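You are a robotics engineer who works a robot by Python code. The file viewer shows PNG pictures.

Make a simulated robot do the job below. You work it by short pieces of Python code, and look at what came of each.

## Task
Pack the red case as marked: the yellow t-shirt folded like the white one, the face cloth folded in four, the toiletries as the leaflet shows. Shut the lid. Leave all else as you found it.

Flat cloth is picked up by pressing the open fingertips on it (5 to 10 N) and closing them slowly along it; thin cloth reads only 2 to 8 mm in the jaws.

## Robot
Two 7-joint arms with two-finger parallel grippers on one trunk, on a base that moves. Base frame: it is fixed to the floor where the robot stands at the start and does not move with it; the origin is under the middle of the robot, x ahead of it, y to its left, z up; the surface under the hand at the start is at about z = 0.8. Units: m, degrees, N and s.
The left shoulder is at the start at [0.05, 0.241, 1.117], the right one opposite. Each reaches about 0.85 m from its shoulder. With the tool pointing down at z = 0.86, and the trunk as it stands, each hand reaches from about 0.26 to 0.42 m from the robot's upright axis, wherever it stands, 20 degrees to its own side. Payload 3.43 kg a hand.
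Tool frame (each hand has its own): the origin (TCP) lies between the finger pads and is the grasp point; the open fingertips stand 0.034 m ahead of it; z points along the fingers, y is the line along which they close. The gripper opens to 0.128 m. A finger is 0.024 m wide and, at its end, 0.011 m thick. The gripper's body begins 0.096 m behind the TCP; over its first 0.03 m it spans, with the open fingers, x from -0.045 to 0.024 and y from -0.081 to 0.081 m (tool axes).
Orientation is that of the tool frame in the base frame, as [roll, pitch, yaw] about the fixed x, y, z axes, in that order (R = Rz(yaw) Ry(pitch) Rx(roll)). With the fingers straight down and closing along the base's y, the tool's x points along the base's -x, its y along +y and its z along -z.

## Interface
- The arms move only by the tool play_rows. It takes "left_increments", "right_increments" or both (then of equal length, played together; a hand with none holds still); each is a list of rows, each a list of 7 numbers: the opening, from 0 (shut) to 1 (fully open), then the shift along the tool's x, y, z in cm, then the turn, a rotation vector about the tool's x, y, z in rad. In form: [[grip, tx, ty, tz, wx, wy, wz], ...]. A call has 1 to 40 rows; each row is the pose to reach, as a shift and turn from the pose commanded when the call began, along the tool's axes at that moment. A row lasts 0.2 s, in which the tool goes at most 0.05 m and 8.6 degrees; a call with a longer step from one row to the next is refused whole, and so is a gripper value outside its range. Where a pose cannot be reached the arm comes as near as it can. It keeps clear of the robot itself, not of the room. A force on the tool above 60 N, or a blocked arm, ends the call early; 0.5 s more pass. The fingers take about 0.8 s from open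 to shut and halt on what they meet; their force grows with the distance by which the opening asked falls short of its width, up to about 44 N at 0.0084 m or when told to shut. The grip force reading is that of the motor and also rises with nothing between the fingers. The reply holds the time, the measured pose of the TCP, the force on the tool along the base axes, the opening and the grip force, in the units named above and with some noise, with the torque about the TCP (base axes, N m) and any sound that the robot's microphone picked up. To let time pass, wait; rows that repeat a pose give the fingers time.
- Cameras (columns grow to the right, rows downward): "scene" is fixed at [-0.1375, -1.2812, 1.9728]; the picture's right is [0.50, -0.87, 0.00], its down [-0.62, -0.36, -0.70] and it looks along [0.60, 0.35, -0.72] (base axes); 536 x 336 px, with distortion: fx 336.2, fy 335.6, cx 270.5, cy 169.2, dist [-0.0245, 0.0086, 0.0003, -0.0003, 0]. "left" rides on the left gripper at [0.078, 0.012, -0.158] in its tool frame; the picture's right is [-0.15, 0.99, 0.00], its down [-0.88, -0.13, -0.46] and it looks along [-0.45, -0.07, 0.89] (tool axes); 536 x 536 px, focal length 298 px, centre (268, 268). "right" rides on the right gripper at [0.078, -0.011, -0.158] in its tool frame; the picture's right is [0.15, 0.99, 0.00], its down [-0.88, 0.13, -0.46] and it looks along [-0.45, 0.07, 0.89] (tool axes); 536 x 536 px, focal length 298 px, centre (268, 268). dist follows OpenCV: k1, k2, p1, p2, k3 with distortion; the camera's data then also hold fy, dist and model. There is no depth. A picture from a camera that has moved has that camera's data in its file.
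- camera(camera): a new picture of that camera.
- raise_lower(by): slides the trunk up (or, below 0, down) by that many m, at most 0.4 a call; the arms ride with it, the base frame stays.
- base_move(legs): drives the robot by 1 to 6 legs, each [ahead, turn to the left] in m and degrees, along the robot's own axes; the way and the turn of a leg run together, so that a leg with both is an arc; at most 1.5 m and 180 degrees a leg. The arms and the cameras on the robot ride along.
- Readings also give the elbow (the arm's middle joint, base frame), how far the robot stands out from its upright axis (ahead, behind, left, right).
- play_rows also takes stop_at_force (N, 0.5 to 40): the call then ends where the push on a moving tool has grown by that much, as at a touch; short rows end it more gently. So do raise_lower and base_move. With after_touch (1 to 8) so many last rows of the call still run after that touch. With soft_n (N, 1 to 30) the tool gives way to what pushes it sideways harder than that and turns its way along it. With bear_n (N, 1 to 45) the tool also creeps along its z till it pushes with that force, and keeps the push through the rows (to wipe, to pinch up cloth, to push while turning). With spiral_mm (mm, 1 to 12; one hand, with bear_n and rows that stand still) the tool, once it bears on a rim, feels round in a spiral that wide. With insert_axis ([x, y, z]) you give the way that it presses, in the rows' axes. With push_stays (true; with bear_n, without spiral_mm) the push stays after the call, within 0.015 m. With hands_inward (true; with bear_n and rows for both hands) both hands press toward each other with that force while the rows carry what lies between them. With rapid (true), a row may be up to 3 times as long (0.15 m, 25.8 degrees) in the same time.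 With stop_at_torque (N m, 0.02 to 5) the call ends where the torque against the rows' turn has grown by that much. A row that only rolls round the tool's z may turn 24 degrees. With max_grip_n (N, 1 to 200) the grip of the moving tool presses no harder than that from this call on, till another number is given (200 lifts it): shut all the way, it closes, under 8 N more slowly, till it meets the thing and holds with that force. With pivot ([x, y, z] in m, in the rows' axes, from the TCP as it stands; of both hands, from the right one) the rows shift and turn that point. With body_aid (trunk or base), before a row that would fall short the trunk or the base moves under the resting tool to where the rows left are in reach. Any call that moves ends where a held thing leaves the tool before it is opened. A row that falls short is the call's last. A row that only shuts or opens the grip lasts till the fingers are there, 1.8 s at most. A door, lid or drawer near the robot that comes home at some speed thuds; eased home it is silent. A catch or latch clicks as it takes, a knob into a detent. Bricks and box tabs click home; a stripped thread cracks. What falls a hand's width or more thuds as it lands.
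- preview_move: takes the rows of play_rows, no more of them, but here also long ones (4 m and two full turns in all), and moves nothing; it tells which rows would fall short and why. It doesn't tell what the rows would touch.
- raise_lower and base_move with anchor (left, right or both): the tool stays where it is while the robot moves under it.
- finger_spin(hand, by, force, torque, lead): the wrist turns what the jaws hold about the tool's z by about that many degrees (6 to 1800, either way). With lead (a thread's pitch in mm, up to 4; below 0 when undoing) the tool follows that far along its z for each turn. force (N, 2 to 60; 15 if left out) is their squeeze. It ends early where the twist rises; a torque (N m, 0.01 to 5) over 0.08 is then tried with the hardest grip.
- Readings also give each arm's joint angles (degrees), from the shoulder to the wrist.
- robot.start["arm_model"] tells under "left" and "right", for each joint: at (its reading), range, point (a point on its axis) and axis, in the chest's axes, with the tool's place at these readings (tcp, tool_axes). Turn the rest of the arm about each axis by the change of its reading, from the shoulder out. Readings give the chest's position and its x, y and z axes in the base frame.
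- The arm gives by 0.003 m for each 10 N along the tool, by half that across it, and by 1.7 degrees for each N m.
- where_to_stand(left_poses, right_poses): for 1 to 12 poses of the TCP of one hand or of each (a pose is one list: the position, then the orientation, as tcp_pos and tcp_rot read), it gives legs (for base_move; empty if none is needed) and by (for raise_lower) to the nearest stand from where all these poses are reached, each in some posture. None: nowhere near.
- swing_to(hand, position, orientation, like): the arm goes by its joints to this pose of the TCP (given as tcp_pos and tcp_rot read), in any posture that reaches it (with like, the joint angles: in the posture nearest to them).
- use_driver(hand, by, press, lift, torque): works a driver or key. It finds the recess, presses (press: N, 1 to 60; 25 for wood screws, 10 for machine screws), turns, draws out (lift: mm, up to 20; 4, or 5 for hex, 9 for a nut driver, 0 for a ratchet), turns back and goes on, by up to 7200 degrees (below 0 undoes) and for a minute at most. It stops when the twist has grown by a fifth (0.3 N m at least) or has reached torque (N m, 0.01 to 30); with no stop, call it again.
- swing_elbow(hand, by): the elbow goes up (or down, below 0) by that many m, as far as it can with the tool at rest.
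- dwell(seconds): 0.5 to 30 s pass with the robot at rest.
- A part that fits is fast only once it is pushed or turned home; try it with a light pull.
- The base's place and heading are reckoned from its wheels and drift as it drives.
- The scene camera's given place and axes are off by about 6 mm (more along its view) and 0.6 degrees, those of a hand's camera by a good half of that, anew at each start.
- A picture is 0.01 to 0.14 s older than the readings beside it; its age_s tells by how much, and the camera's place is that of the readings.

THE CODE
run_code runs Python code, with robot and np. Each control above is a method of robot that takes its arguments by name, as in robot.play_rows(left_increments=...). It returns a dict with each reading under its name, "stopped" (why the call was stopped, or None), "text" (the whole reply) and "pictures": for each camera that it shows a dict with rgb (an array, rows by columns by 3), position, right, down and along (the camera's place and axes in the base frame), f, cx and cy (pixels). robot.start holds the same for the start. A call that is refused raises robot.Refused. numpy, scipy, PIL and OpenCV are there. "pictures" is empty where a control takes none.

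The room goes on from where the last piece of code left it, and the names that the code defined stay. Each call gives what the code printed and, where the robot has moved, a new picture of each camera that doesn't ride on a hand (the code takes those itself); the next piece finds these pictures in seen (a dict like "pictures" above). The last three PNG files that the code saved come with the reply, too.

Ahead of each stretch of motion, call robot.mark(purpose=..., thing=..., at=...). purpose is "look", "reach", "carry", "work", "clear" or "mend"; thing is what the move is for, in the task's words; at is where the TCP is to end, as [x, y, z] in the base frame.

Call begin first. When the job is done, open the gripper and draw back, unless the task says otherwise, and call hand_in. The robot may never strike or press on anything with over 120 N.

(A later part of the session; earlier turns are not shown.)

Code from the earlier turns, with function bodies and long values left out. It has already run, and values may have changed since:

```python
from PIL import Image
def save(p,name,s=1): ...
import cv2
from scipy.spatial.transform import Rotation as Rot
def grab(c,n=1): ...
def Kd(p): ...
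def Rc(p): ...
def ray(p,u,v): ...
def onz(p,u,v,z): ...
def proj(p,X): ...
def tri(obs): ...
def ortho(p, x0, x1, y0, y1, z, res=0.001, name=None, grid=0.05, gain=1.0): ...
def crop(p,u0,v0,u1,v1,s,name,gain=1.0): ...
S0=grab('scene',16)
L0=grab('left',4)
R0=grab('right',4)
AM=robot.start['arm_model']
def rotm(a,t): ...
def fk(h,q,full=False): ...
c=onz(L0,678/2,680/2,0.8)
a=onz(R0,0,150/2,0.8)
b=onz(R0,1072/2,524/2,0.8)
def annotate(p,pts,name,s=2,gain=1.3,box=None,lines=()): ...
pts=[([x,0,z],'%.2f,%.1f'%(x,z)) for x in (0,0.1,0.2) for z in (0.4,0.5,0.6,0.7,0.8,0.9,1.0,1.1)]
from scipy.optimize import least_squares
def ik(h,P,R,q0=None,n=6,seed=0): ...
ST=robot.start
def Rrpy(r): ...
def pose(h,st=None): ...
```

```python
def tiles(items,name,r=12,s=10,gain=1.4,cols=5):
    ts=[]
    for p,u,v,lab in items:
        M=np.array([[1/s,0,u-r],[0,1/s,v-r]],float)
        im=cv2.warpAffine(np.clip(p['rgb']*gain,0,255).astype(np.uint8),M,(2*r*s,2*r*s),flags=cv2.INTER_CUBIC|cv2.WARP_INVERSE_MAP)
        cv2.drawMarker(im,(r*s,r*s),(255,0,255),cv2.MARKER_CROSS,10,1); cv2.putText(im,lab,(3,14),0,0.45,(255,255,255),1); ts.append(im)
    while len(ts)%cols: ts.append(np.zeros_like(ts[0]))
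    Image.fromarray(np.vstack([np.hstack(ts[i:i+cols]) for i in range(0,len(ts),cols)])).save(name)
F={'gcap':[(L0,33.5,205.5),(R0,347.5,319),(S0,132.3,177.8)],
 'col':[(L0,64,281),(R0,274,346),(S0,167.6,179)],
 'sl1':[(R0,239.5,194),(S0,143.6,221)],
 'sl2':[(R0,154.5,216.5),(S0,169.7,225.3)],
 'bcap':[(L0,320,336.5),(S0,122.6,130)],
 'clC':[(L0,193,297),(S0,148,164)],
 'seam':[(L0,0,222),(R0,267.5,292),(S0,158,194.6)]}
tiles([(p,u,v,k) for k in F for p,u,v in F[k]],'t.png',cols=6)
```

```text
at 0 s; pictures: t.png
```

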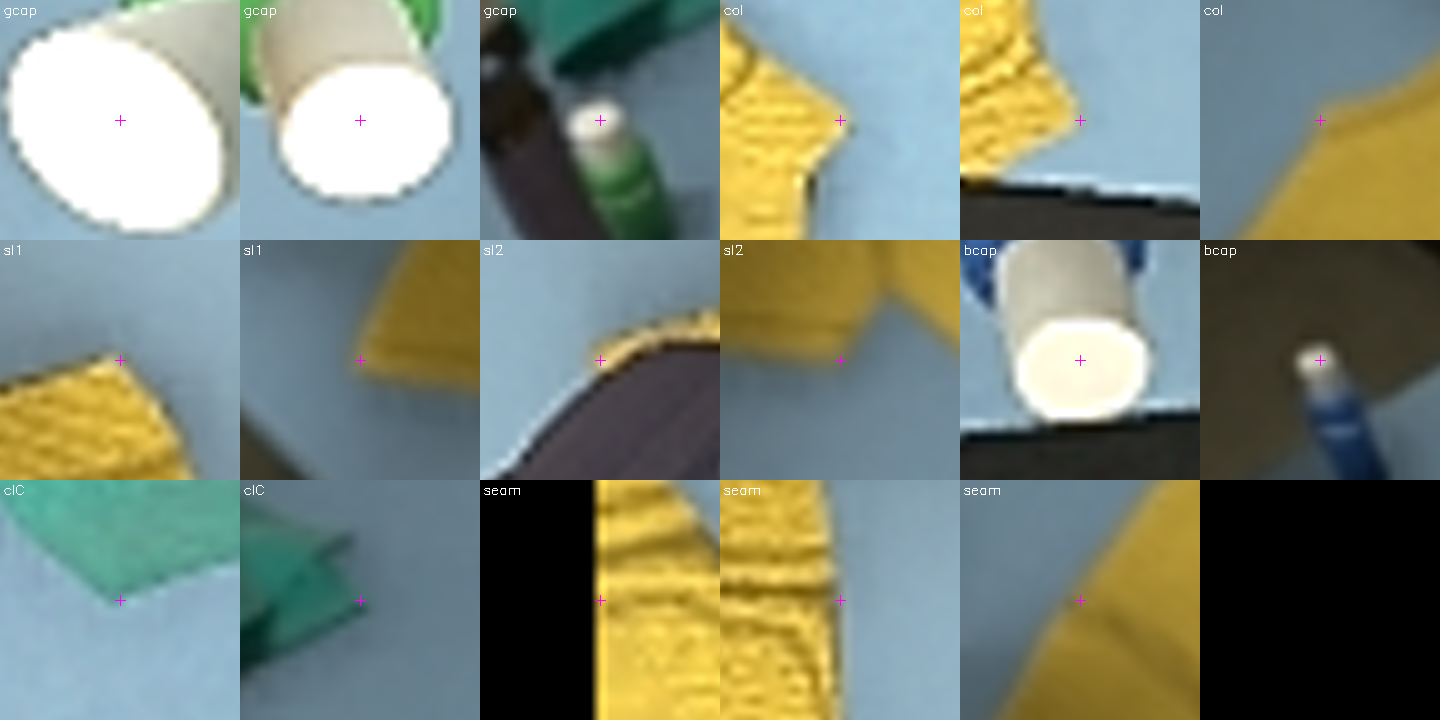

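```python
F={'gcap':[('left',L0,33.0,206.3),('right',R0,348,320),('scene',S0,131.9,177.8)],
 'col':[('left',L0,65.3,281.2),('right',R0,274.3,346),('scene',S0,167.6,178.2)],
 'sl1':[('right',R0,239.3,193.2),('scene',S0,143.0,222.3)],
 'sl2':[('right',R0,153.3,216.5),('scene',S0,170,225.8)],
 'bcap':[('left',L0,320.2,337.3),('scene',S0,122.2,130)],
 'clC':[('left',L0,192.5,297.6),('scene',S0,147.2,157.6)],
 'seam':[('right',R0,267,291.2),('scene',S0,157.3,194.8)]}
flat={'col','sl1','sl2','seam'}
CAL={c:np.zeros(6) for c in('left','right','scene')}
def corr(p,d):
    q=dict(p);R=Rc(p);q['position']=np.array(p['position'])+R.T@d[:3];R2=Rot.from_rotvec(d[3:]).as_matrix()@R
    q['right'],q['down'],q['along']=R2;return q
def cc(x,y): return (120+(x+.5)/5-.5,190+(y+.5)/5-.5)
FT={'left':[((.0115,-.064,.034),cc(252,260)),((-.0115,-.064,.034),cc(297,405)),((.0115,.064,.034),cc(1190,128)),((-.0115,.064,.034),cc(1190,285))],
    'right':[((.0115,-.064,.034),cc(272,130)),((-.0115,-.064,.034),cc(276,292)),((.0115,.064,.034),cc(1222,260)),((-.0115,.064,.034),cc(1179,408))]}
def edgepts(p,cols,v0f,sign=1):
    out=[]
    for u in cols:
        v0=int(v0f(u)); col=p['rgb'][v0-6:v0+7,u]; b=col[:,2]-col[:,0]*0.5; g=np.abs(np.diff(b)); i=np.argmax(g); sl=slice(max(i-1,0),i+2)
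        out.append((u,v0-6+0.5+(np.arange(len(g))[sl]*g[sl]).sum()/g[sl].sum()))
    return out
E={'left':(L0,edgepts(L0,range(10,380,60),lambda u:68.5+u*18.5/385)),'right':(R0,edgepts(R0,range(10,530,70),lambda u:76+u*187/536)),
   'scene':(S0,edgepts(S0,range(100,245,20),lambda u:187+(u-91)*(336-187)/(249-91)))}
keys=list(F)
def res(x):
    d={'left':x[:6],'right':x[6:12],'scene':x[12:18]};zt,ang,dist=x[18:21];r=[]
    for i,k in enumerate(keys):
        X=x[21+3*i:24+3*i]
        for c,p,u,v in F[k]: r+=list((proj(corr(p,d[c]),X)[0]-[u,v])/0.6)
        if k in flat: r.append((X[2]-zt-0.002)/0.001)
    for h,p in (('left',L0),('right',R0)):
        P_,R_=pose(h,robot.start)
        for X,uv in FT[h]: r+=list((proj(corr(p,d[h]),P_+R_@np.array(X))[0]-uv)/0.8)
    for c,(p,pts) in E.items():
        for u,v in pts:
            X=onz(corr(p,d[c]),u,v,zt); r.append((X[0]*np.cos(ang)+X[1]*np.sin(ang)-dist)/(0.006 if c=='scene' else 0.003))
    for c in d:
        s=1 if c=='scene' else 0.55
        r+=list(d[c][:3]/(np.array([.004,.004,.007])*s))+list(d[c][3:]/(0.007*s))
    return np.array(r)
x0=np.r_[np.zeros(18),0.8,-0.17,0.325,np.concatenate([tri([o[1:] for o in F[k]])[0] for k in keys])]
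s=least_squares(res,x0,x_scale=0.01);print(s.cost,np.round(s.x[:21],4),np.degrees(s.x[19]));print(dict(zip(keys,np.round(s.x[21:].reshape(-1,3),4).tolist())))
print(np.round(np.sqrt(np.diag(np.linalg.inv(s.jac.T@s.jac)))[:21],4))
CAL={'left':s.x[:6],'right':s.x[6:12],'scene':s.x[12:18]};ZT=s.x[18];TA=s.x[19]
def Rz(a): return rotm([0,0,1],a)
def toT(p,ang=None,off=np.zeros(3)):
    R=Rz(-(TA if ang is None else ang));q=dict(p);q['position']=R@np.array(p['position'])+off
    for k in('right','down','along'): q[k]=R@np.array(p[k])
    return q
S0T=toT(corr(S0,CAL['scene']))
ortho(S0T,0.25,1.2,-1.5,0.25,ZT,0.00115,'o.png',0.1,1.5)
```

```text
7.9868433648695465 [ 1.700e-03 -4.000e-04  8.000e-04 -1.500e-03 -1.500e-03  3.000e-04
 -1.000e-04 -2.700e-03  3.100e-03 -5.000e-04  1.500e-03 -3.400e-03
 -2.000e-04  2.500e-03 -9.000e-04  9.300e-03  2.300e-03  4.400e-03
  7.998e-01 -1.824e-01  3.227e-01] -10.453520756281304
{'gcap': [0.4094, -0.2624, 0.8794], 'col': [0.5325, -0.3353, 0.8019], 'sl1': [0.2905, -0.4186, 0.8019], 'sl2': [0.3374, -0.5276, 0.8019], 'bcap': [0.6171, 0.0183, 0.8869], 'clC': [0.5842, -0.1569, 0.8061], 'seam': [0.4302, -0.3627, 0.8015]}
[0.0008 0.0007 0.0008 0.0032 0.0034 0.0024 0.0008 0.0007 0.0008 0.0031
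 0.0033 0.0026 0.0037 0.0037 0.0061 0.003  0.0027 0.0046 0.0021 0.0033
 0.0012]
at 0 s; pictures: o.png
```

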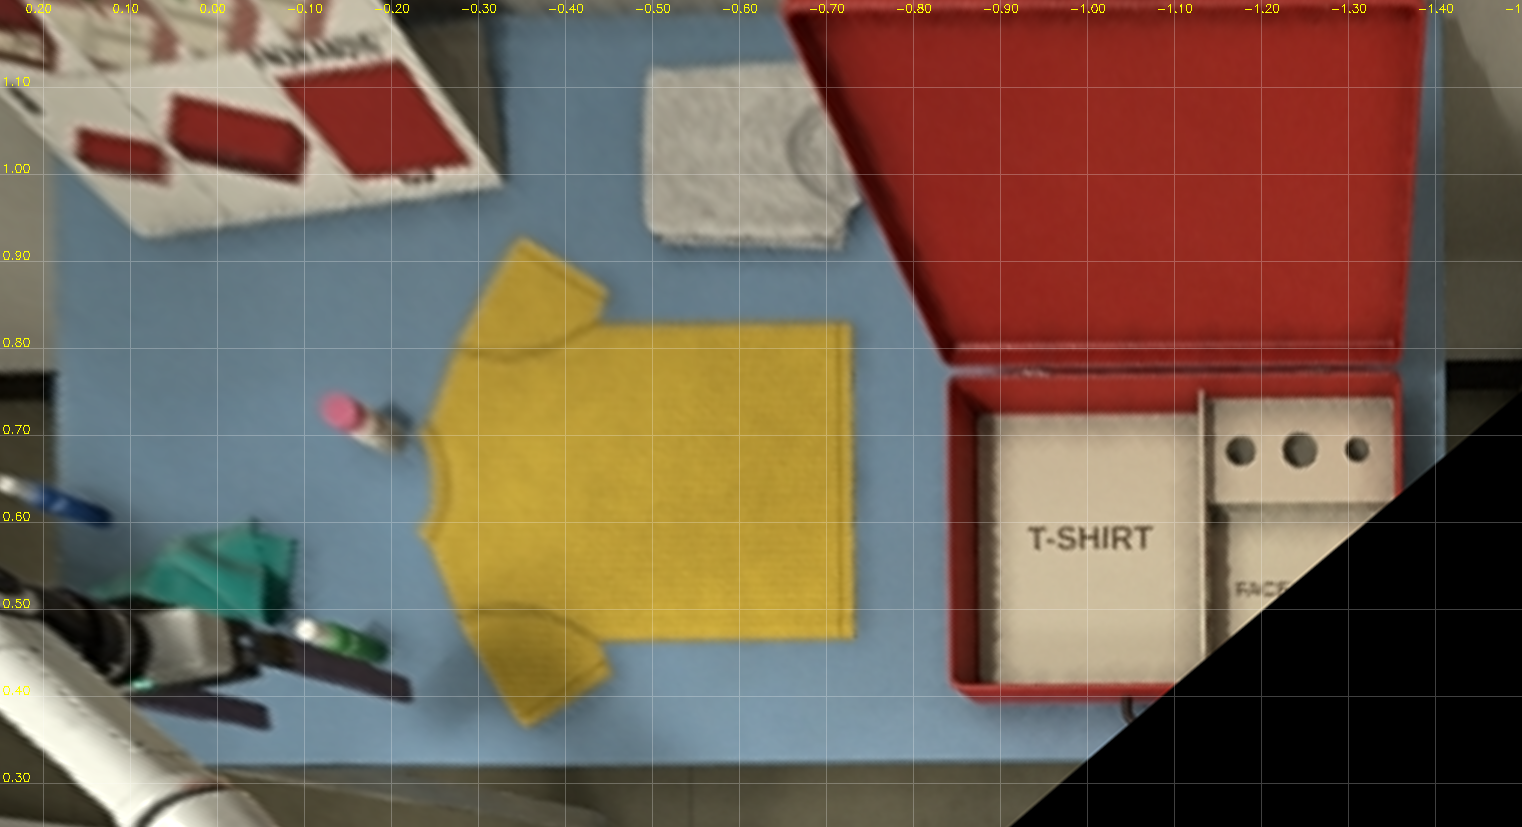

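```python
# table frame T = Rz(-FR['a']) * base + FR['o']
FR={'a':TA,'o':np.zeros(3)}
def b2T(P): return Rz(-FR['a'])@np.array(P,float)+FR['o']
def T2b(P): return Rz(FR['a'])@(np.array(P,float)-FR['o'])
def poseT(h,st=None):
    P_,R_=pose(h,st); return b2T(P_),Rz(-FR['a'])@R_
def camT(c,n=2):
    p=corr(grab(c,n),CAL[c])
    return toT(p,TA) if c=='scene' else toT(p,FR['a'],FR['o'])
def baseT():
    x,y,a=ST['robot x, y, heading']; P_=b2T([x,y,0]); return np.round([P_[0],P_[1],a-np.degrees(FR['a'])],4)
def ang3(R):
    z=R[:,2]; return np.round([np.degrees(np.arctan2(R[1,0],R[0,0])),np.degrees(np.arcsin(z[0])),np.degrees(np.arcsin(z[1]))],1)
def rep(r,hs=('left','right')):
    global ST
    ST=r
    print('t',r['t'],'stopped',r['stopped'],'base',baseT(),'chest z',r['chest position'][2])
    for h in hs:
        P_,R_=poseT(h); print(' ',h,np.round(P_,4),'yaw,leanX,leanY',ang3(R_),'F',np.round(Rz(-FR['a'])@r[h+'_wrist_force'],1),'w',r[h+'_width'],'g',r[h+'_gripper_force'],'q',r[h+'_joint angles'])
    known=('t:','left_','right_','trunk travel','robot x','stands out','chest ')
    for l in r['text'].split('\n'):
        if l.strip() and not l.startswith(known): print('  >>',l)
    return r
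def mark(purpose,thing,atT): robot.mark(purpose=purpose,thing=thing,at=[round(float(v),3) for v in T2b(atT)])
mark('reach','yellow t-shirt',[0.39,-0.355,0.84])
r=rep(robot.base_move(legs=[[0,-100],[0.50,0],[0.141,89.4]]))
print(r['text'])
```

```text
t 11.2 stopped None base [ 0.1006 -0.5759  1.8535] chest z 1.1166
  left [ 0.5391 -0.5889  1.0241] yaw,leanX,leanY [-178.2    0.    -0. ] F [ 0.8 -0.1 -2.3] w 0.1281 g 0.1 q [106.8, 6.4, -85.4, 79.9, -74.6, 99.1, -104.6]
  right [ 0.386  -0.9523  1.0281] yaw,leanX,leanY [-1.78e+02 -1.00e-01 -0.00e+00] F [ 0.1 -1.1 -0.7] w 0.1281 g 0.0 q [27.3, 110.2, -5.1, 127.6, -61.2, 96.8, -146.8]
t: 11.2
left_tcp_pos: [0.4233, -0.6769, 1.0241]
left_tcp_rot: [-180.0, 0.0, 171.3]
left_wrist_force: [0.8, -0.2, -2.3]
left_wrist_torque: [0.07, 0.12, -0.08]
left_width: 0.1281
left_gripper_force: 0.1
left_joint angles: [106.8, 6.4, -85.4, 79.9, -74.6, 99.1, -104.6]
left_elbow: [0.374, -0.385, 1.208]
right_tcp_pos: [0.2068, -1.0065, 1.0281]
right_tcp_rot: [-180.0, -0.1, 171.5]
right_wrist_force: [-0.1, -1.1, -0.7]
right_wrist_torque: [0.26, -0.03, 0.16]
right_width: 0.1281
right_gripper_force: 0.0
right_joint angles: [27.3, 110.2, -5.1, 127.6, -61.2, 96.8, -146.8]
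right_elbow: [-0.07, -1.115, 1.22]
trunk travel left (down, up): [-0.288, 0.113]
robot x, y, heading: [-0.0056, -0.5846, -8.6]
stands out: [0.48, 0.28, 0.31, 0.6]
chest position: [-0.0078, -0.5854, 1.1166]
chest axes: [[0.9884, -0.1521, 0.0], [0.1521, 0.9884, -0.0001], [0.0, 0.0001, 1.0]]
at 11 s; pictures: scene
```

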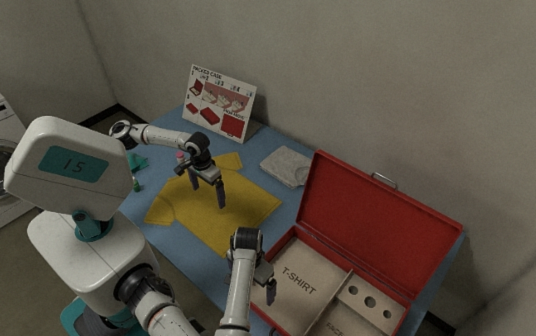

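```python
L1=camT('left',3);R1=camT('right',3);S1=camT('scene',8)
save(L1,'l.png',2);save(R1,'r.png',2)
a=ortho(L1,0.28,0.85,-1.0,-0.15,ZT,0.001,None,0.05);b=ortho(R1,0.28,0.70,-1.45,-0.6,ZT,0.001,None,0.05)
w=min(a.shape[1],b.shape[1]);Image.fromarray(np.vstack([a[:,:w],b[:,:w]])).save('o.png')
```

```text
at 11 s; pictures: l.png, r.png, o.png
```

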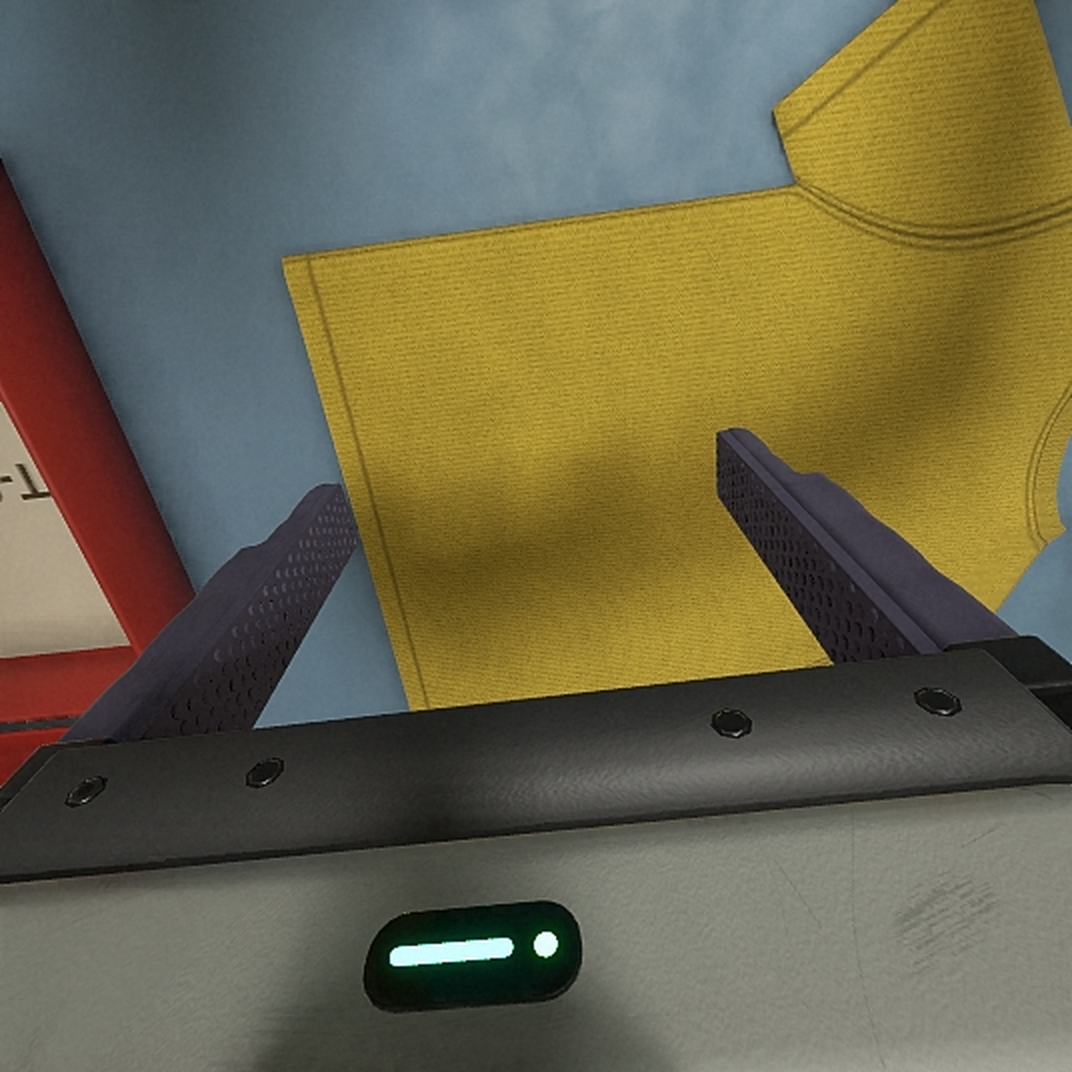

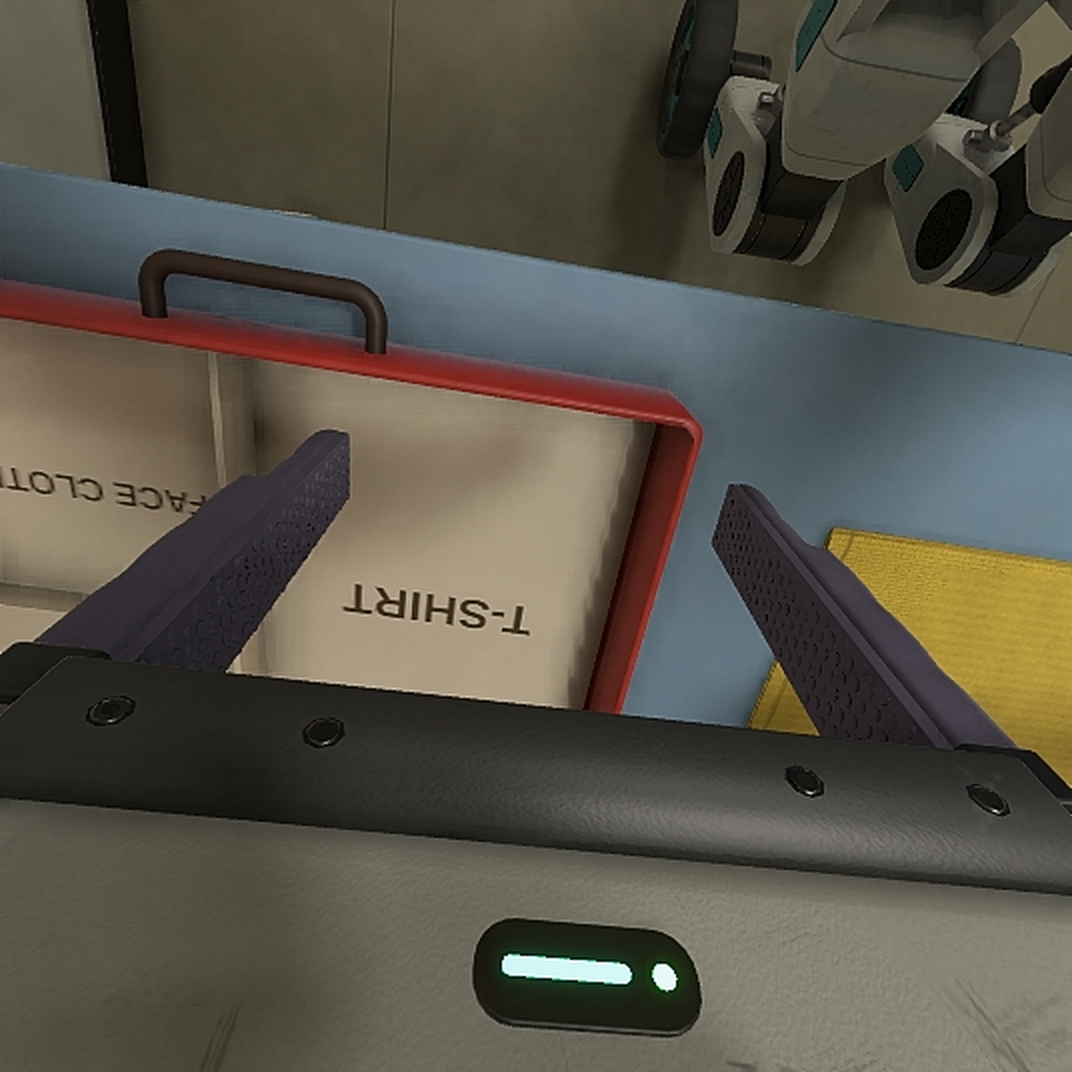

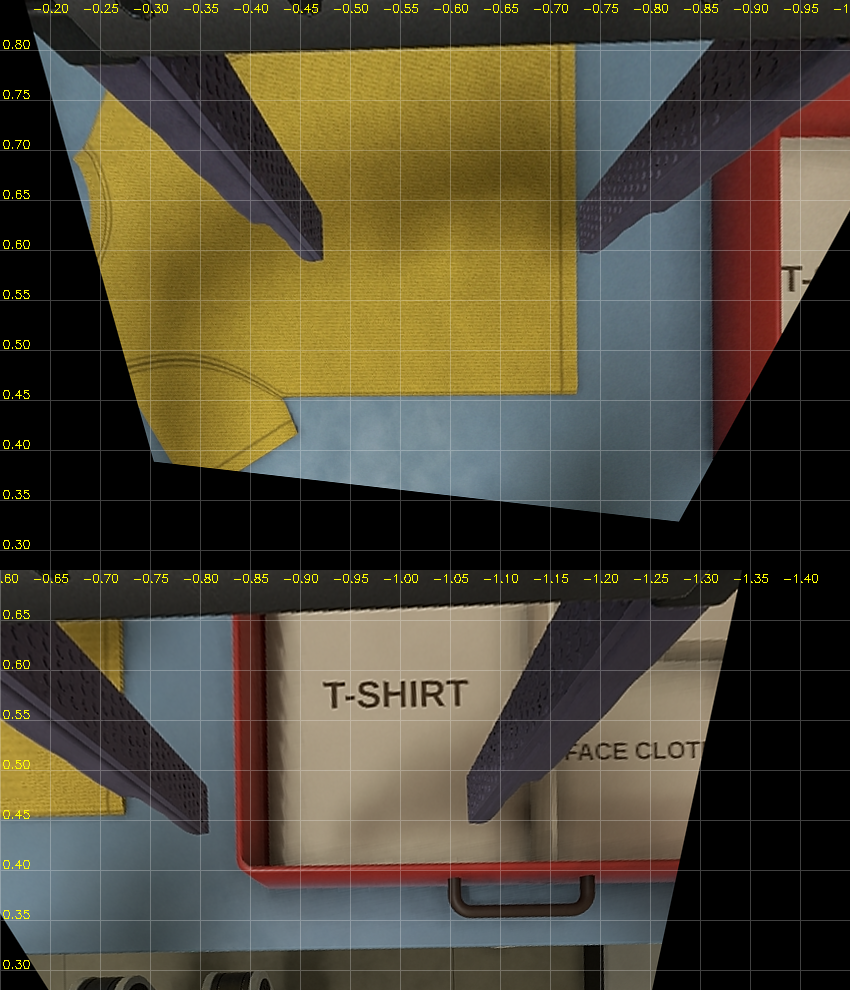

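```python
def ymask(im):
    im=im.astype(float); return ((im[...,0]+im[...,1])/2-im[...,2])/(im.sum(2)/3+8)
def outline(p,box,z,fn=ymask,thr=0.45,res=0.001):
    im=ortho(p,*box,z,res,None,0); m=(cv2.GaussianBlur(fn(im),(0,0),1)>thr).astype(np.uint8)
    if fn is ymask: m&=(im[...,1]>0.6*im[...,0])
    cs,_=cv2.findContours(m,cv2.RETR_EXTERNAL,cv2.CHAIN_APPROX_NONE); c=max(cs,key=cv2.contourArea)
    return c,(lambda c:np.stack([box[1]-c[:,0,1]*res,box[3]-c[:,0,0]*res],1))
box=(0.3,1.0,-0.85,-0.15)
c,f=outline(S0T,box,ZT+0.002);SH=f(c);print(np.round(f(cv2.approxPolyDP(c,3,True)),4).tolist())
for p in (L1,R1):
    c,f=outline(p,box,ZT+0.002);print(np.round(f(cv2.approxPolyDP(c,2,True)),4).tolist())
print(onz(R1,0,163/2,ZT),onz(R1,536,354/2,ZT))
```

```text
[[0.917, -0.348], [0.836, -0.299], [0.704, -0.241], [0.656, -0.253], [0.617, -0.253], [0.591, -0.24], [0.473, -0.289], [0.376, -0.347], [0.369, -0.362], [0.42, -0.444], [0.433, -0.449], [0.458, -0.441], [0.464, -0.45], [0.468, -0.728], [0.474, -0.732], [0.821, -0.726], [0.826, -0.718], [0.825, -0.448], [0.834, -0.438], [0.86, -0.444], [0.873, -0.434], [0.913, -0.37]]
[[0.807, -0.723], [0.797, -0.377], [0.793, -0.379], [0.791, -0.376], [0.634, -0.472], [0.592, -0.473], [0.588, -0.47], [0.587, -0.462], [0.595, -0.446], [0.623, -0.419], [0.625, -0.403], [0.634, -0.391], [0.718, -0.304], [0.755, -0.261], [0.754, -0.257], [0.705, -0.239], [0.689, -0.227], [0.664, -0.24], [0.647, -0.243], [0.613, -0.242], [0.452, -0.287], [0.387, -0.325], [0.381, -0.391], [0.417, -0.446], [0.449, -0.433], [0.454, -0.435], [0.458, -0.724], [0.803, -0.721]]
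[[0.67, -0.404], [0.453, -0.541], [0.455, -0.706], [0.458, -0.726], [0.472, -0.724], [0.485, -0.698], [0.562, -0.585], [0.627, -0.482], [0.629, -0.472], [0.633, -0.473], [0.633, -0.462]]
[ 0.32750743 -1.26111996  0.79976403] [ 0.31634513 -0.62470855  0.79976403]
at 11 s; pictures: none, as the robot has not moved
```

```python
FR['o']=FR['o']+np.array([0.0105,-0.0065,0])
from scipy.spatial.transform import Slerp
from scipy.interpolate import PchipInterpolator, CubicSpline
D=np.diag([1.,-1,-1]); TIP=0.034; WMAX=0.128
def ori(psi,lean=0,ldir=0):
    # fingers down, tool x at heading psi; then the fingers lean by 'lean' deg toward heading ldir
    a=np.radians(ldir); return rotm([np.sin(a),-np.cos(a),0],np.radians(lean))@Rz(np.radians(psi))@D
def tcp(tip,R): return np.array(tip,float)-R[:,2]*TIP
GR={'left':1.0,'right':1.0}; CMD={}
def cur(h): return CMD[h] if h in CMD else poseT(h)
def torows(h,seq):
    P0,R0_=cur(h); rows=[]
    for P_,R_,g in seq:
        rows.append([float(np.clip(g,0,1))]+[float(v) for v in R0_.T@(P_-P0)*100]+[float(v) for v in Rot.from_matrix(R0_.T@R_).as_rotvec()])
    return rows
def dense(h,wps,start=None,m=40):
    # wps: (P,R,g); smooth curve from the present pose; returns dense samples
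    P0,R0_=start[:2] if start else cur(h); W=[(P0,R0_,start[2] if start else GR[h])]+list(wps)
    Ps=np.array([w[0] for w in W],float); Rs=Rot.from_matrix(np.array([w[1] for w in W])); gs=np.array([w[2] for w in W],float)
    d=[max(np.linalg.norm(Ps[i+1]-Ps[i]),(Rs[i].inv()*Rs[i+1]).magnitude()*0.25,1e-3) for i in range(len(W)-1)]
    k=np.r_[0,np.cumsum(d)]; t=np.concatenate([np.linspace(k[i],k[i+1],m,endpoint=False) for i in range(len(d))]+[[k[-1]]])
    return PchipInterpolator(k,Ps)(t),Slerp(k,Rs)(t),np.interp(t,k,gs)
def timed(ds,v=0.035,w=7.0,ease=True):
    # ds: dict hand -> dense samples (same length); common timing
    n=len(next(iter(ds.values()))[0]); c=np.zeros(n-1)
    for P_,R_,g in ds.values():
        c=np.maximum(c,np.maximum(np.linalg.norm(np.diff(P_,axis=0),axis=1)/v,np.degrees((R_[:-1].inv()*R_[1:]).magnitude())/w))
    c=np.r_[0,np.cumsum(c+1e-6)]; T_=c[-1]
    if ease and T_>1.5:
        N=int(np.ceil(T_+1.6)); sp=np.ones(N); sp[0]=sp[-1]=0.35; sp[1]=min(sp[1],0.85); sp[-2]=min(sp[-2],0.85); u=np.cumsum(sp)/sp.sum()*T_
    else: N=max(int(np.ceil(T_)),1); u=np.arange(1,N+1)/N*T_
    ix=np.interp(u,c,np.arange(n)); out={}
    for h,(P_,R_,g) in ds.items():
        Rm=Slerp(np.arange(n),R_)(np.clip(ix,0,n-1)).as_matrix()
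        out[h]=[(np.array([np.interp(i,np.arange(n),P_[:,k]) for k in range(3)]),Rm[j],np.interp(i,np.arange(n),g)) for j,i in enumerate(ix)]
    return out
def plan(v=0.035,w=7.0,ease=True,**wps):
    L=max(len(x) for x in wps.values()); ds={}
    for h,x in wps.items():
        d=dense(h,x,m=40*L//len(x) if L%len(x)==0 else 40)
        if len(d[0])!=40*L+1:
            ix=np.linspace(0,len(d[0])-1,40*L+1);n=np.arange(len(d[0]))
            d=(np.stack([np.interp(ix,n,d[0][:,k]) for k in range(3)],1),Slerp(n,d[1])(ix),np.interp(ix,n,d[2]))
        ds[h]=d
    return timed(ds,v,w,ease)
def play(seqs,hold=0,keep=False,**kw):
    n=max(len(s) for s in seqs.values())+hold; seqs={h:list(s)+[s[-1]]*(n-len(s)) for h,s in seqs.items()}
    r=robot.play_rows(**{h+'_increments':torows(h,s) for h,s in seqs.items()},**kw)
    for h,s in seqs.items():
        GR[h]=s[-1][2]; CMD.pop(h,None)
        if keep and not r['stopped']: CMD[h]=(s[-1][0],s[-1][1])
    rep(r,list(seqs))
    for h,s in seqs.items():
        P_,R_=poseT(h); print('   err',h,np.round((P_-s[-1][0])*1000,1),'mm',round(np.degrees(Rot.from_matrix(R_@s[-1][1].T).magnitude()),1),'deg; rows',n)
    return r
def prev(**wps):
    n=max(len(s) for s in wps.values())
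    r=robot.preview_move(**{h+'_increments':torows(h,list(s)+[s[-1]]*(n-len(s))) for h,s in wps.items()}); return r['text']
def V(*a): return np.array(a,float)
for psi in (90,-90):
    print('L',psi,prev(left=[(V(0.45,-0.42,0.95),ori(180+(45 if psi<0 else -45)),.3),(V(0.394,-0.357,0.87),ori(psi),.3),(V(0.394,-0.357,0.836),ori(psi),.3),(V(0.45,-0.357,0.92),ori(psi),0),(V(0.55,-0.357,0.95),ori(psi),0),(V(0.677,-0.357,0.85),ori(psi),0)]))
for a,b,c in ((160,135,45),(-110,-45,-135),(-135,-135,135)):
    print('R',b,prev(right=[(V(0.44,-0.8,0.97),ori(a),.3),(V(0.489,-0.711,0.87),ori(b),.3),(V(0.489,-0.711,0.836),ori(b),.3),(V(0.55,-0.70,0.88),ori(b-45),0),(V(0.595,-0.70,0.85),ori(c),0)]))
```

```text
L 90 left hand would fall short: row 2, 3, 4, 5, 6 (row 2: joint 7 at its end (1 is at the shoulder); short by 0.047 m and 18.0 degrees; another posture of the arm reaches the last pose; with body_aid the robot looks for a place from which the rows are in reach)
L -90 every row is in reach
R 135 right hand would fall short: row 3, 4, 5 (row 3: joint 1, 2 at its end (1 is at the shoulder); short by 0.005 m and 0.0 degrees; another posture of the arm reaches the last pose; with body_aid the robot looks for a place from which the rows are in reach)
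R -45 right hand would fall short: row 1, 2, 3, 4, 5 (row 1: joint 1, 7 at its end (1 is at the shoulder); short by 0.017 m and 7.0 degrees; another posture of the arm reaches the last pose; with body_aid the robot looks for a place from which the rows are in reach)
R -135 right hand would fall short: row 3, 4, 5 (row 3: joint 1, 2 at its end (1 is at the shoulder); short by 0.005 m and 0.0 degrees; another posture of the arm reaches the last pose; with body_aid the robot looks for a place from which the rows are in reach)
at 11 s; pictures: scene
```

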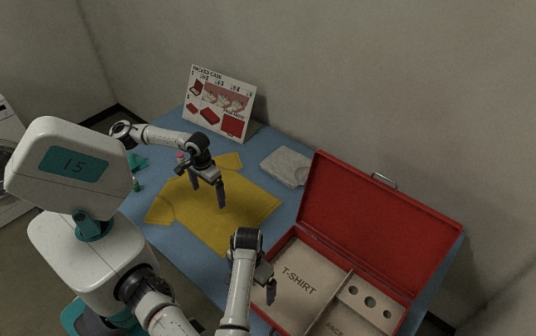

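```python
def chestT(base=None,dz=0):
    if base is None:
        return b2T(ST['chest position'])+[0,0,dz],Rz(-FR['a'])@np.array(ST['chest axes']).T
    return V(base[0],base[1],1.1166+dz),Rz(np.radians(base[2]))
# are the chest axes rows or columns?
for h in('left','right'):
    p,r_=fk(h,ST[h+'_joint angles']);C=np.array(ST['chest axes'])
    print(np.round(ST['chest position']+C@p,4),np.round(ST['chest position']+C.T@p,4),ST[h+'_tcp_pos'])
def chestT(base=None,dz=0):
    if base is None: return b2T(ST['chest position'])+[0,0,dz],Rz(-FR['a'])@np.array(ST['chest axes'])
    return V(base[0],base[1],1.1166+dz),Rz(np.radians(base[2]))
def ikd(h,P_,R_,q0,elz=None,it=80):
    rg=np.array(AM[h]['range']);q=np.array(q0,float)
    for i in range(it):
        p,r_,pts,ax=fk(h,q,True);e=np.r_[P_-p,Rot.from_matrix(R_@r_.T).as_rotvec()*0.3]
        J=np.vstack([np.cross(ax,p-pts).T,ax.T*0.3])
        if elz is not None:
            Je=np.cross(ax,pts[3]-pts).T[2]*(np.arange(7)<3);J=np.vstack([J,Je*0.2]);e=np.r_[e,(elz-pts[3][2])*0.2]
        if np.linalg.norm(e)<2e-4:break
        dq=np.degrees(J.T@np.linalg.solve(J@J.T+1e-4*np.eye(len(e)),e));dq*=min(1,15/np.abs(dq).max())
        q=np.clip(q+dq,rg[:,0]+1,rg[:,1]-1)
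    return q,np.linalg.norm(e[:6]),pts[3]
def fam(h,P_,R_,base=None,dz=0,n=30,show=8):
    c,C=chestT(base,dz);Pc=C.T@(P_-c);Rr=C.T@R_;rg=np.array(AM[h]['range']);rs=np.random.RandomState(0);out=[]
    for i in range(n):
        q,e,el=ikd(h,Pc,Rr,rg[:,0]+(rg[:,1]-rg[:,0])*(0.15+.7*rs.rand(7)))
        if e<1e-3: out.append((np.min(np.minimum(q-rg[:,0],rg[:,1]-q)),q,el))
    out.sort(key=lambda o:-o[0])
    for o in out[:show]: print('  ',round(o[0]),np.round(o[1]),np.round(o[2],2))
    return out
for psi in (135,-135,-45,45):
    print('R start',psi);fam('right',V(0.489,-0.711,0.836),ori(psi),show=4)
for psi in (90,-90):
    print('L start',psi);fam('left',V(0.394,-0.357,0.836),ori(psi),show=4)
    print('L end',psi);fam('left',V(0.677,-0.357,0.85),ori(psi),show=4)
```

```text
[ 0.4308 -0.5431  1.0243] [ 0.4232 -0.677   1.0243] [0.4233, -0.6769, 1.0241]
[ 0.3231 -0.9223  1.0277] [ 0.2065 -1.0062  1.0278] [0.2068, -1.0065, 1.0281]
R start 135
   9 [-49. 129.  32. 135.  92. -56. 135.] [ 0.22 -0.47  0.12]
   9 [-46. 133.  27. 135. -86.  52. -45.] [ 0.22 -0.46  0.14]
   9 [-43. 137.  24. 135.  96. -47. 134.] [ 0.22 -0.45  0.16]
   9 [  46.   61.  -52.  135. -105.  103.  -50.] [ 0.18 -0.5  -0.11]
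R start -135
   9 [-51. 128.  34. 135.  91. -58.  45.] [ 0.21 -0.48  0.11]
   9 [ 77.  66. -86. 135.  81. -88.  43.] [ 0.19 -0.52 -0.03]
   9 [  68.   66.  -77.  135. -101.   92. -138.] [ 0.19 -0.52 -0.05]
   9 [ 104.   64. -116.  135.   85.  -76.   44.] [ 0.2  -0.51  0.03]
R start -45
   9 [-47. 132.  29. 135. -87.  53. 135.] [ 0.22 -0.47  0.13]
   9 [  45.   60.  -50.  135.   74. -103.  -51.] [ 0.18 -0.5  -0.11]
   9 [ 115.   61. -129.  135.  -93.   70.  135.] [ 0.2  -0.5   0.06]
   3 [  34.   54.  -37.  135.   70. -112.  -53.] [ 0.17 -0.49 -0.15]
R start 45
   9 [  53.   63.  -59.  135.   76.  -99. -139.] [ 0.18 -0.51 -0.09]
   9 [ 120.   59. -135.  135.   88.  -67. -135.] [ 0.21 -0.5   0.08]
   3 [-63. 120.  49. 135. -92.  69.  45.] [ 0.21 -0.5   0.07]
   1 [  32.   52.  -34.  135. -111.  114.   36.] [ 0.17 -0.48 -0.16]
L start 90
   14 [  98.   36. -108.  124.  -92.   75.  158.] [0.31 0.41 0.03]
   3 [  55.   33.  -61.  124.   69. -112.  -29.] [ 0.28  0.39 -0.15]
   1 [  52.   32.  -59.  124.   67. -114.  -30.] [ 0.27  0.39 -0.16]
   1 [  52.   31.  -59.  124.   67. -114.  -30.] [ 0.27  0.39 -0.16]
L end 90
   16 [  91.   -7. -106.   28.  -76.   83.  106.] [ 0.35  0.18 -0.  ]
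   15 [ 82.  -8. -70.  28.  68. -93. -75.] [ 0.35  0.18 -0.04]
   15 [ 80.  -8. -64.  28.  61. -94. -76.] [ 0.35  0.18 -0.04]
   13 [ 78. -10. -54.  29.  51. -96. -77.] [ 0.35  0.17 -0.05]
L start -90
   20 [ 114.   30. -125.  124.  -84.   61.  -23.] [0.31 0.38 0.1 ]
   15 [ 120.   25. -132.  124.  -80.   53.  -24.] [0.3  0.36 0.13]
   12 [  65.   36.  -73.  124. -106.  103.  -26.] [ 0.29  0.41 -0.1 ]
   4 [  56.   33.  -63.  124. -111.  111.  -29.] [ 0.28  0.4  -0.14]
L end -90
   16 [ 85.  -7. -84.  29. -98.  89. -74.] [ 0.35  0.18 -0.02]
   16 [  83.   -7.  -76.   29. -106.   91.  -74.] [ 0.35  0.18 -0.03]
   16 [  91.   -7. -107.   29.  -75.   83.  -74.] [0.35 0.18 0.  ]
   14 [  79.   -9.  -59.   29. -124.   95.  -76.] [ 0.35  0.18 -0.05]
at 11 s; pictures: none, as the robot has not moved
```

```python
def chestT(base=None,dz=0):
    if base is None: return b2T(ST['chest position'])+[0,0,dz],Rz(-FR['a'])@np.array(ST['chest axes']).T
    return V(base[0],base[1],1.1166+dz),Rz(np.radians(base[2]))
print(chestT())
for psi in (135,-135):
    print('R start',psi);fam('right',V(0.489,-0.711,0.836),ori(psi),show=6)
for psi in (45,135):
    print('R end',psi);fam('right',V(0.595,-0.70,0.85),ori(psi),show=6)
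for psi in (-90,):
    print('L start',psi);fam('left',V(0.394,-0.357,0.836),ori(psi),show=6)
    print('L end',psi);fam('left',V(0.677,-0.357,0.85),ori(psi),show=4)
B=(0.18,-0.58,0)
print('far L');fam('left',tcp([0.895,-0.368,0.802],ori(180,22)),ori(180,22),B,show=4)
print('far L');fam('left',tcp([0.895,-0.368,0.802],ori(0,22)),ori(0,22),B,show=4)
print('far L end');fam('left',tcp([0.59,-0.368,0.82],ori(0,40)),ori(0,40),B,show=4)
print('far R');fam('right',V(0.805,-0.705,0.836),ori(45),B,show=4)
```

```text
(array([ 0.10904317, -0.58359899,  1.1166    ]), array([[ 9.99591643e-01, -2.97576473e-02, -1.81437834e-05],
       [ 2.97576473e-02,  9.99591643e-01,  9.83402416e-05],
       [ 0.00000000e+00, -1.00000000e-04,  1.00000000e+00]]))
R start 135
   25 [ 104.   37. -115.  119.  -88.   71.  -54.] [ 0.3  -0.41  0.05]
   25 [ 104.   37. -114.  119.  -88.   71.  -54.] [ 0.3  -0.41  0.05]
   11 [  63.   38.  -68.  119. -107.  104.  -58.] [ 0.28 -0.42 -0.11]
   3 [  54.   34.  -58.  119. -112.  112.  -61.] [ 0.27 -0.4  -0.15]
   2 [  53.   33.  -56.  119. -113.  113.  -62.] [ 0.27 -0.4  -0.15]
   1 [  51.   33.  -55.  119. -114.  114.  -62.] [ 0.27 -0.39 -0.16]
R start -135
   25 [ 100.   38. -110.  119.   90.  -74.   36.] [ 0.3  -0.42  0.04]
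   23 [  77.   41.  -85.  119. -100.   92. -146.] [ 0.29 -0.43 -0.05]
   15 [ 119.   29. -132.  119.  102.  -56.   34.] [ 0.3  -0.38  0.12]
   5 [  56.   35.  -60.  119.   69. -110.   29.] [ 0.27 -0.4  -0.14]
   5 [  56.   35.  -60.  119. -111.  110. -151.] [ 0.27 -0.4  -0.14]
   4 [  54.   34.  -58.  119.   68. -111.   29.] [ 0.27 -0.4  -0.15]
R end 45
   16 [ 115.   21. -131.   94.  -65.   60.   13.] [ 0.32 -0.34  0.11]
   11 [  69.   28.  -66.   94. -108.  104.   16.] [ 0.32 -0.37 -0.09]
   9 [  76.   30.  -76.   94.   78.  -97. -163.] [ 0.32 -0.38 -0.06]
   6 [  65.   27.  -61.   94.   67. -107. -166.] [ 0.31 -0.36 -0.11]
   3 [  60.   24.  -54.   93. -117.  112.   12.] [ 0.31 -0.35 -0.13]
   1 [ 124.   12. -146.   93.  -48.   49.    4.] [ 0.31 -0.29  0.16]
R end 135
   38 [  98.   30. -107.   94.  -83.   77.  -72.] [ 0.33 -0.38  0.03]
   30 [ 106.   27. -117.   94.  -76.   70.  -73.] [ 0.33 -0.37  0.07]
   14 [  71.   29.  -69.   94.   74. -101.  106.] [ 0.32 -0.38 -0.08]
   13 [  70.   29.  -69.   93. -107.  102.  -74.] [ 0.32 -0.38 -0.09]
   10 [  67.   28.  -64.   94. -110.  105.  -75.] [ 0.31 -0.37 -0.1 ]
   9 [  66.   27.  -63.   94. -111.  106.  -75.] [ 0.31 -0.37 -0.11]
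L start -90
   4 [-58. 128.  43. 140. -93.  62. -11.] [0.23 0.48 0.1 ]
   4 [-46. 139.  29. 140. -88.  49. -11.] [0.24 0.44 0.15]
   4 [ 117.   55. -131.  140.  -94.   67.  -11.] [0.23 0.49 0.07]
   4 [ 127.   49. -142.  140.  -91.   58.  -11.] [0.23 0.47 0.12]
   4 [  54.   59.  -62.  140. -105.  101.  -17.] [ 0.2  0.5 -0.1]
   3 [-52. 132.  37. 140.  89. -57. 169.] [0.23 0.46 0.12]
L end -90
   37 [  97.   29. -109.   69.  -78.   78.  -54.] [0.33 0.37 0.03]
   16 [  74.   28.  -66.   69. -110.   99.  -56.] [ 0.32  0.37 -0.07]
   14 [  72.   27.  -63.   69. -112.  101.  -56.] [ 0.32  0.37 -0.08]
   11 [ 110.   21. -136.   69.  -55.   64.  -60.] [0.33 0.34 0.09]
far L
   45 [ 85.  22. -94.  51.  79. -64.  32.] [ 0.34  0.34 -0.03]
   42 [  90.   21. -105.   51.   88.  -59.   33.] [ 0.35  0.34 -0.01]
   33 [ 64.  13. -39.  51.  34. -82.  19.] [ 0.33  0.3  -0.12]
   32 [ 64.  13. -37.  51.  33. -83.  19.] [ 0.33  0.3  -0.12]
far L
   45 [  82.   22.  -87.   51. -107.   66.   32.] [ 0.34  0.34 -0.04]
   25 [  94.   20. -115.   51.   96.  -55. -147.] [0.35 0.33 0.01]
   23 [  66.   15.  -45.   51. -141.   81.   22.] [ 0.33  0.31 -0.11]
   22 [  77.   21.  -74.   51.   63.  -71. -150.] [ 0.34  0.34 -0.06]
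far L end
far R
   28 [  95.    5. -119.   39.  -64.   76.  -16.] [ 0.36 -0.25  0.02]
   25 [  82.    8.  -80.   39. -102.   90.  -14.] [ 0.36 -0.26 -0.04]
   19 [  76.    5.  -59.   39. -122.   96.  -17.] [ 0.35 -0.25 -0.07]
   14 [  71.    1.  -41.   39. -141.  101.  -21.] [ 0.35 -0.23 -0.09]
at 11 s; pictures: none, as the robot has not moved
```

```python
W0=0.036
def swing(h,P_,R_,like=None):
    Rb=Rz(FR['a'])@R_; kw={} if like is None else {'like':[float(v) for v in like]}
    CMD.pop(h,None)
    return rep(robot.swing_to(hand=h,position=T2b(P_).tolist(),orientation=Rot.from_matrix(Rb).as_euler('xyz',degrees=True).tolist(),**kw),[h])
def ikT(h,P_,R_,q0,elz=None,base=None,dz=0):
    c,C=chestT(base,dz); return ikd(h,C.T@(P_-c),C.T@R_,q0,elz)
qR,e,el=ikT('right',V(0.489,-0.711,0.915),ori(135),[95,40,-105,119,-90,80,-54],0.04);print(qR,e,el)
c,C=chestT();q0=np.array(ST['right_joint angles'])
tips=[]
for t in np.linspace(0,1,9):
    p,r_=fk('right',q0+(qR-q0)*t);tips.append(c+C@(p+r_[:,2]*TIP));print(np.round(tips[-1],3),ang3(C@r_))
mark('reach','yellow t-shirt, near sleeve',[0.394,-0.357,0.90])
sq=plan(left=[(V(0.46,-0.44,0.985),ori(-128),0.55),(V(0.396,-0.357,0.90),ori(-90),W0/WMAX)],v=0.045,w=8)
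print(prev(**sq))
r=play(sq)
```

```text
[ 99.6185658   40.70521791 -94.06229109 119.19822065 -82.53742237
  88.38975077 -55.16235063] 0.00012811118106022953 [ 0.29484864 -0.42807201  0.04013974]
[ 0.396 -0.959  0.994] [-178.    -0.2    0. ]
[ 0.411 -0.939  0.968] [171.2   0.5   7.7]
[ 0.428 -0.908  0.945] [1.631e+02 1.000e-01 1.400e+01]
[ 0.445 -0.869  0.928] [157.3  -1.1  18.2]
[ 0.459 -0.825  0.916] [152.9  -2.9  19.9]
[ 0.468 -0.782  0.906] [148.9  -4.5  18.7]
[ 0.474 -0.746  0.898] [144.7  -5.1  14.7]
[ 0.479 -0.721  0.889] [140.   -3.7   8.3]
[ 0.489 -0.711  0.881] [135.  -0.   0.]
every row is in reach
t 14.4 stopped None base [ 0.1112 -0.5824  1.9535] chest z 1.1162
  left [ 0.3956 -0.357   0.8995] yaw,leanX,leanY [-89.9   0.2  -0.1] F [ 1.  -0.8  0.5] w 0.035 g 0.1 q [101.9, 62.4, -97.9, 140.4, -84.6, 87.3, -14.1]
  >> left joints allow a turn about the tool's z of: [150.0, -180.0]
   err left [-0.4 -0.  -0.5] mm 0.2 deg; rows 13
at 14 s; pictures: scene
```

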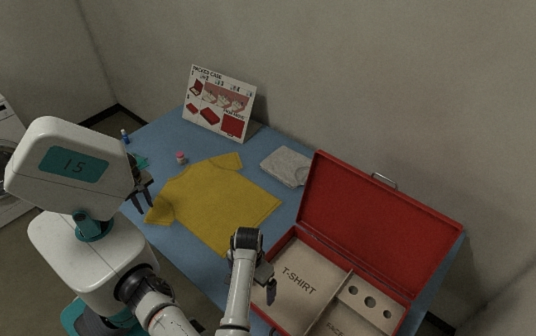

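```python
mark('reach','yellow t-shirt, near hem corner',[0.489,-0.711,0.94])
qR,e,el=ikT('right',V(0.489,-0.711,0.94),ori(135),qR,0.05)
r=swing('right',V(0.489,-0.711,0.94),ori(135),qR)
L2=camT('left',3);R2=camT('right',3)
save(L2,'l.png',1.5);save(R2,'r.png',1.5)
a=ortho(L2,0.30,0.55,-0.52,-0.25,ZT+.002,0.0004,None,0.02);b=ortho(R2,0.40,0.65,-0.82,-0.55,ZT+.002,0.0004,None,0.02)
Image.fromarray(np.hstack([a[:620],b[:620]])).save('o.png')
```

```text
t 17.3 stopped None base [ 0.1112 -0.5824  1.9535] chest z 1.1165
  right [ 0.4892 -0.7111  0.9397] yaw,leanX,leanY [ 1.352e+02 -1.000e-01 -1.000e-01] F [-0.6 -0.8 -0.5] w 0.1281 g 0.0 q [99.9, 40.5, -89.5, 118.2, -80.0, 92.6, -55.5]
at 17 s; pictures: scene, l.png, r.png, o.png
```

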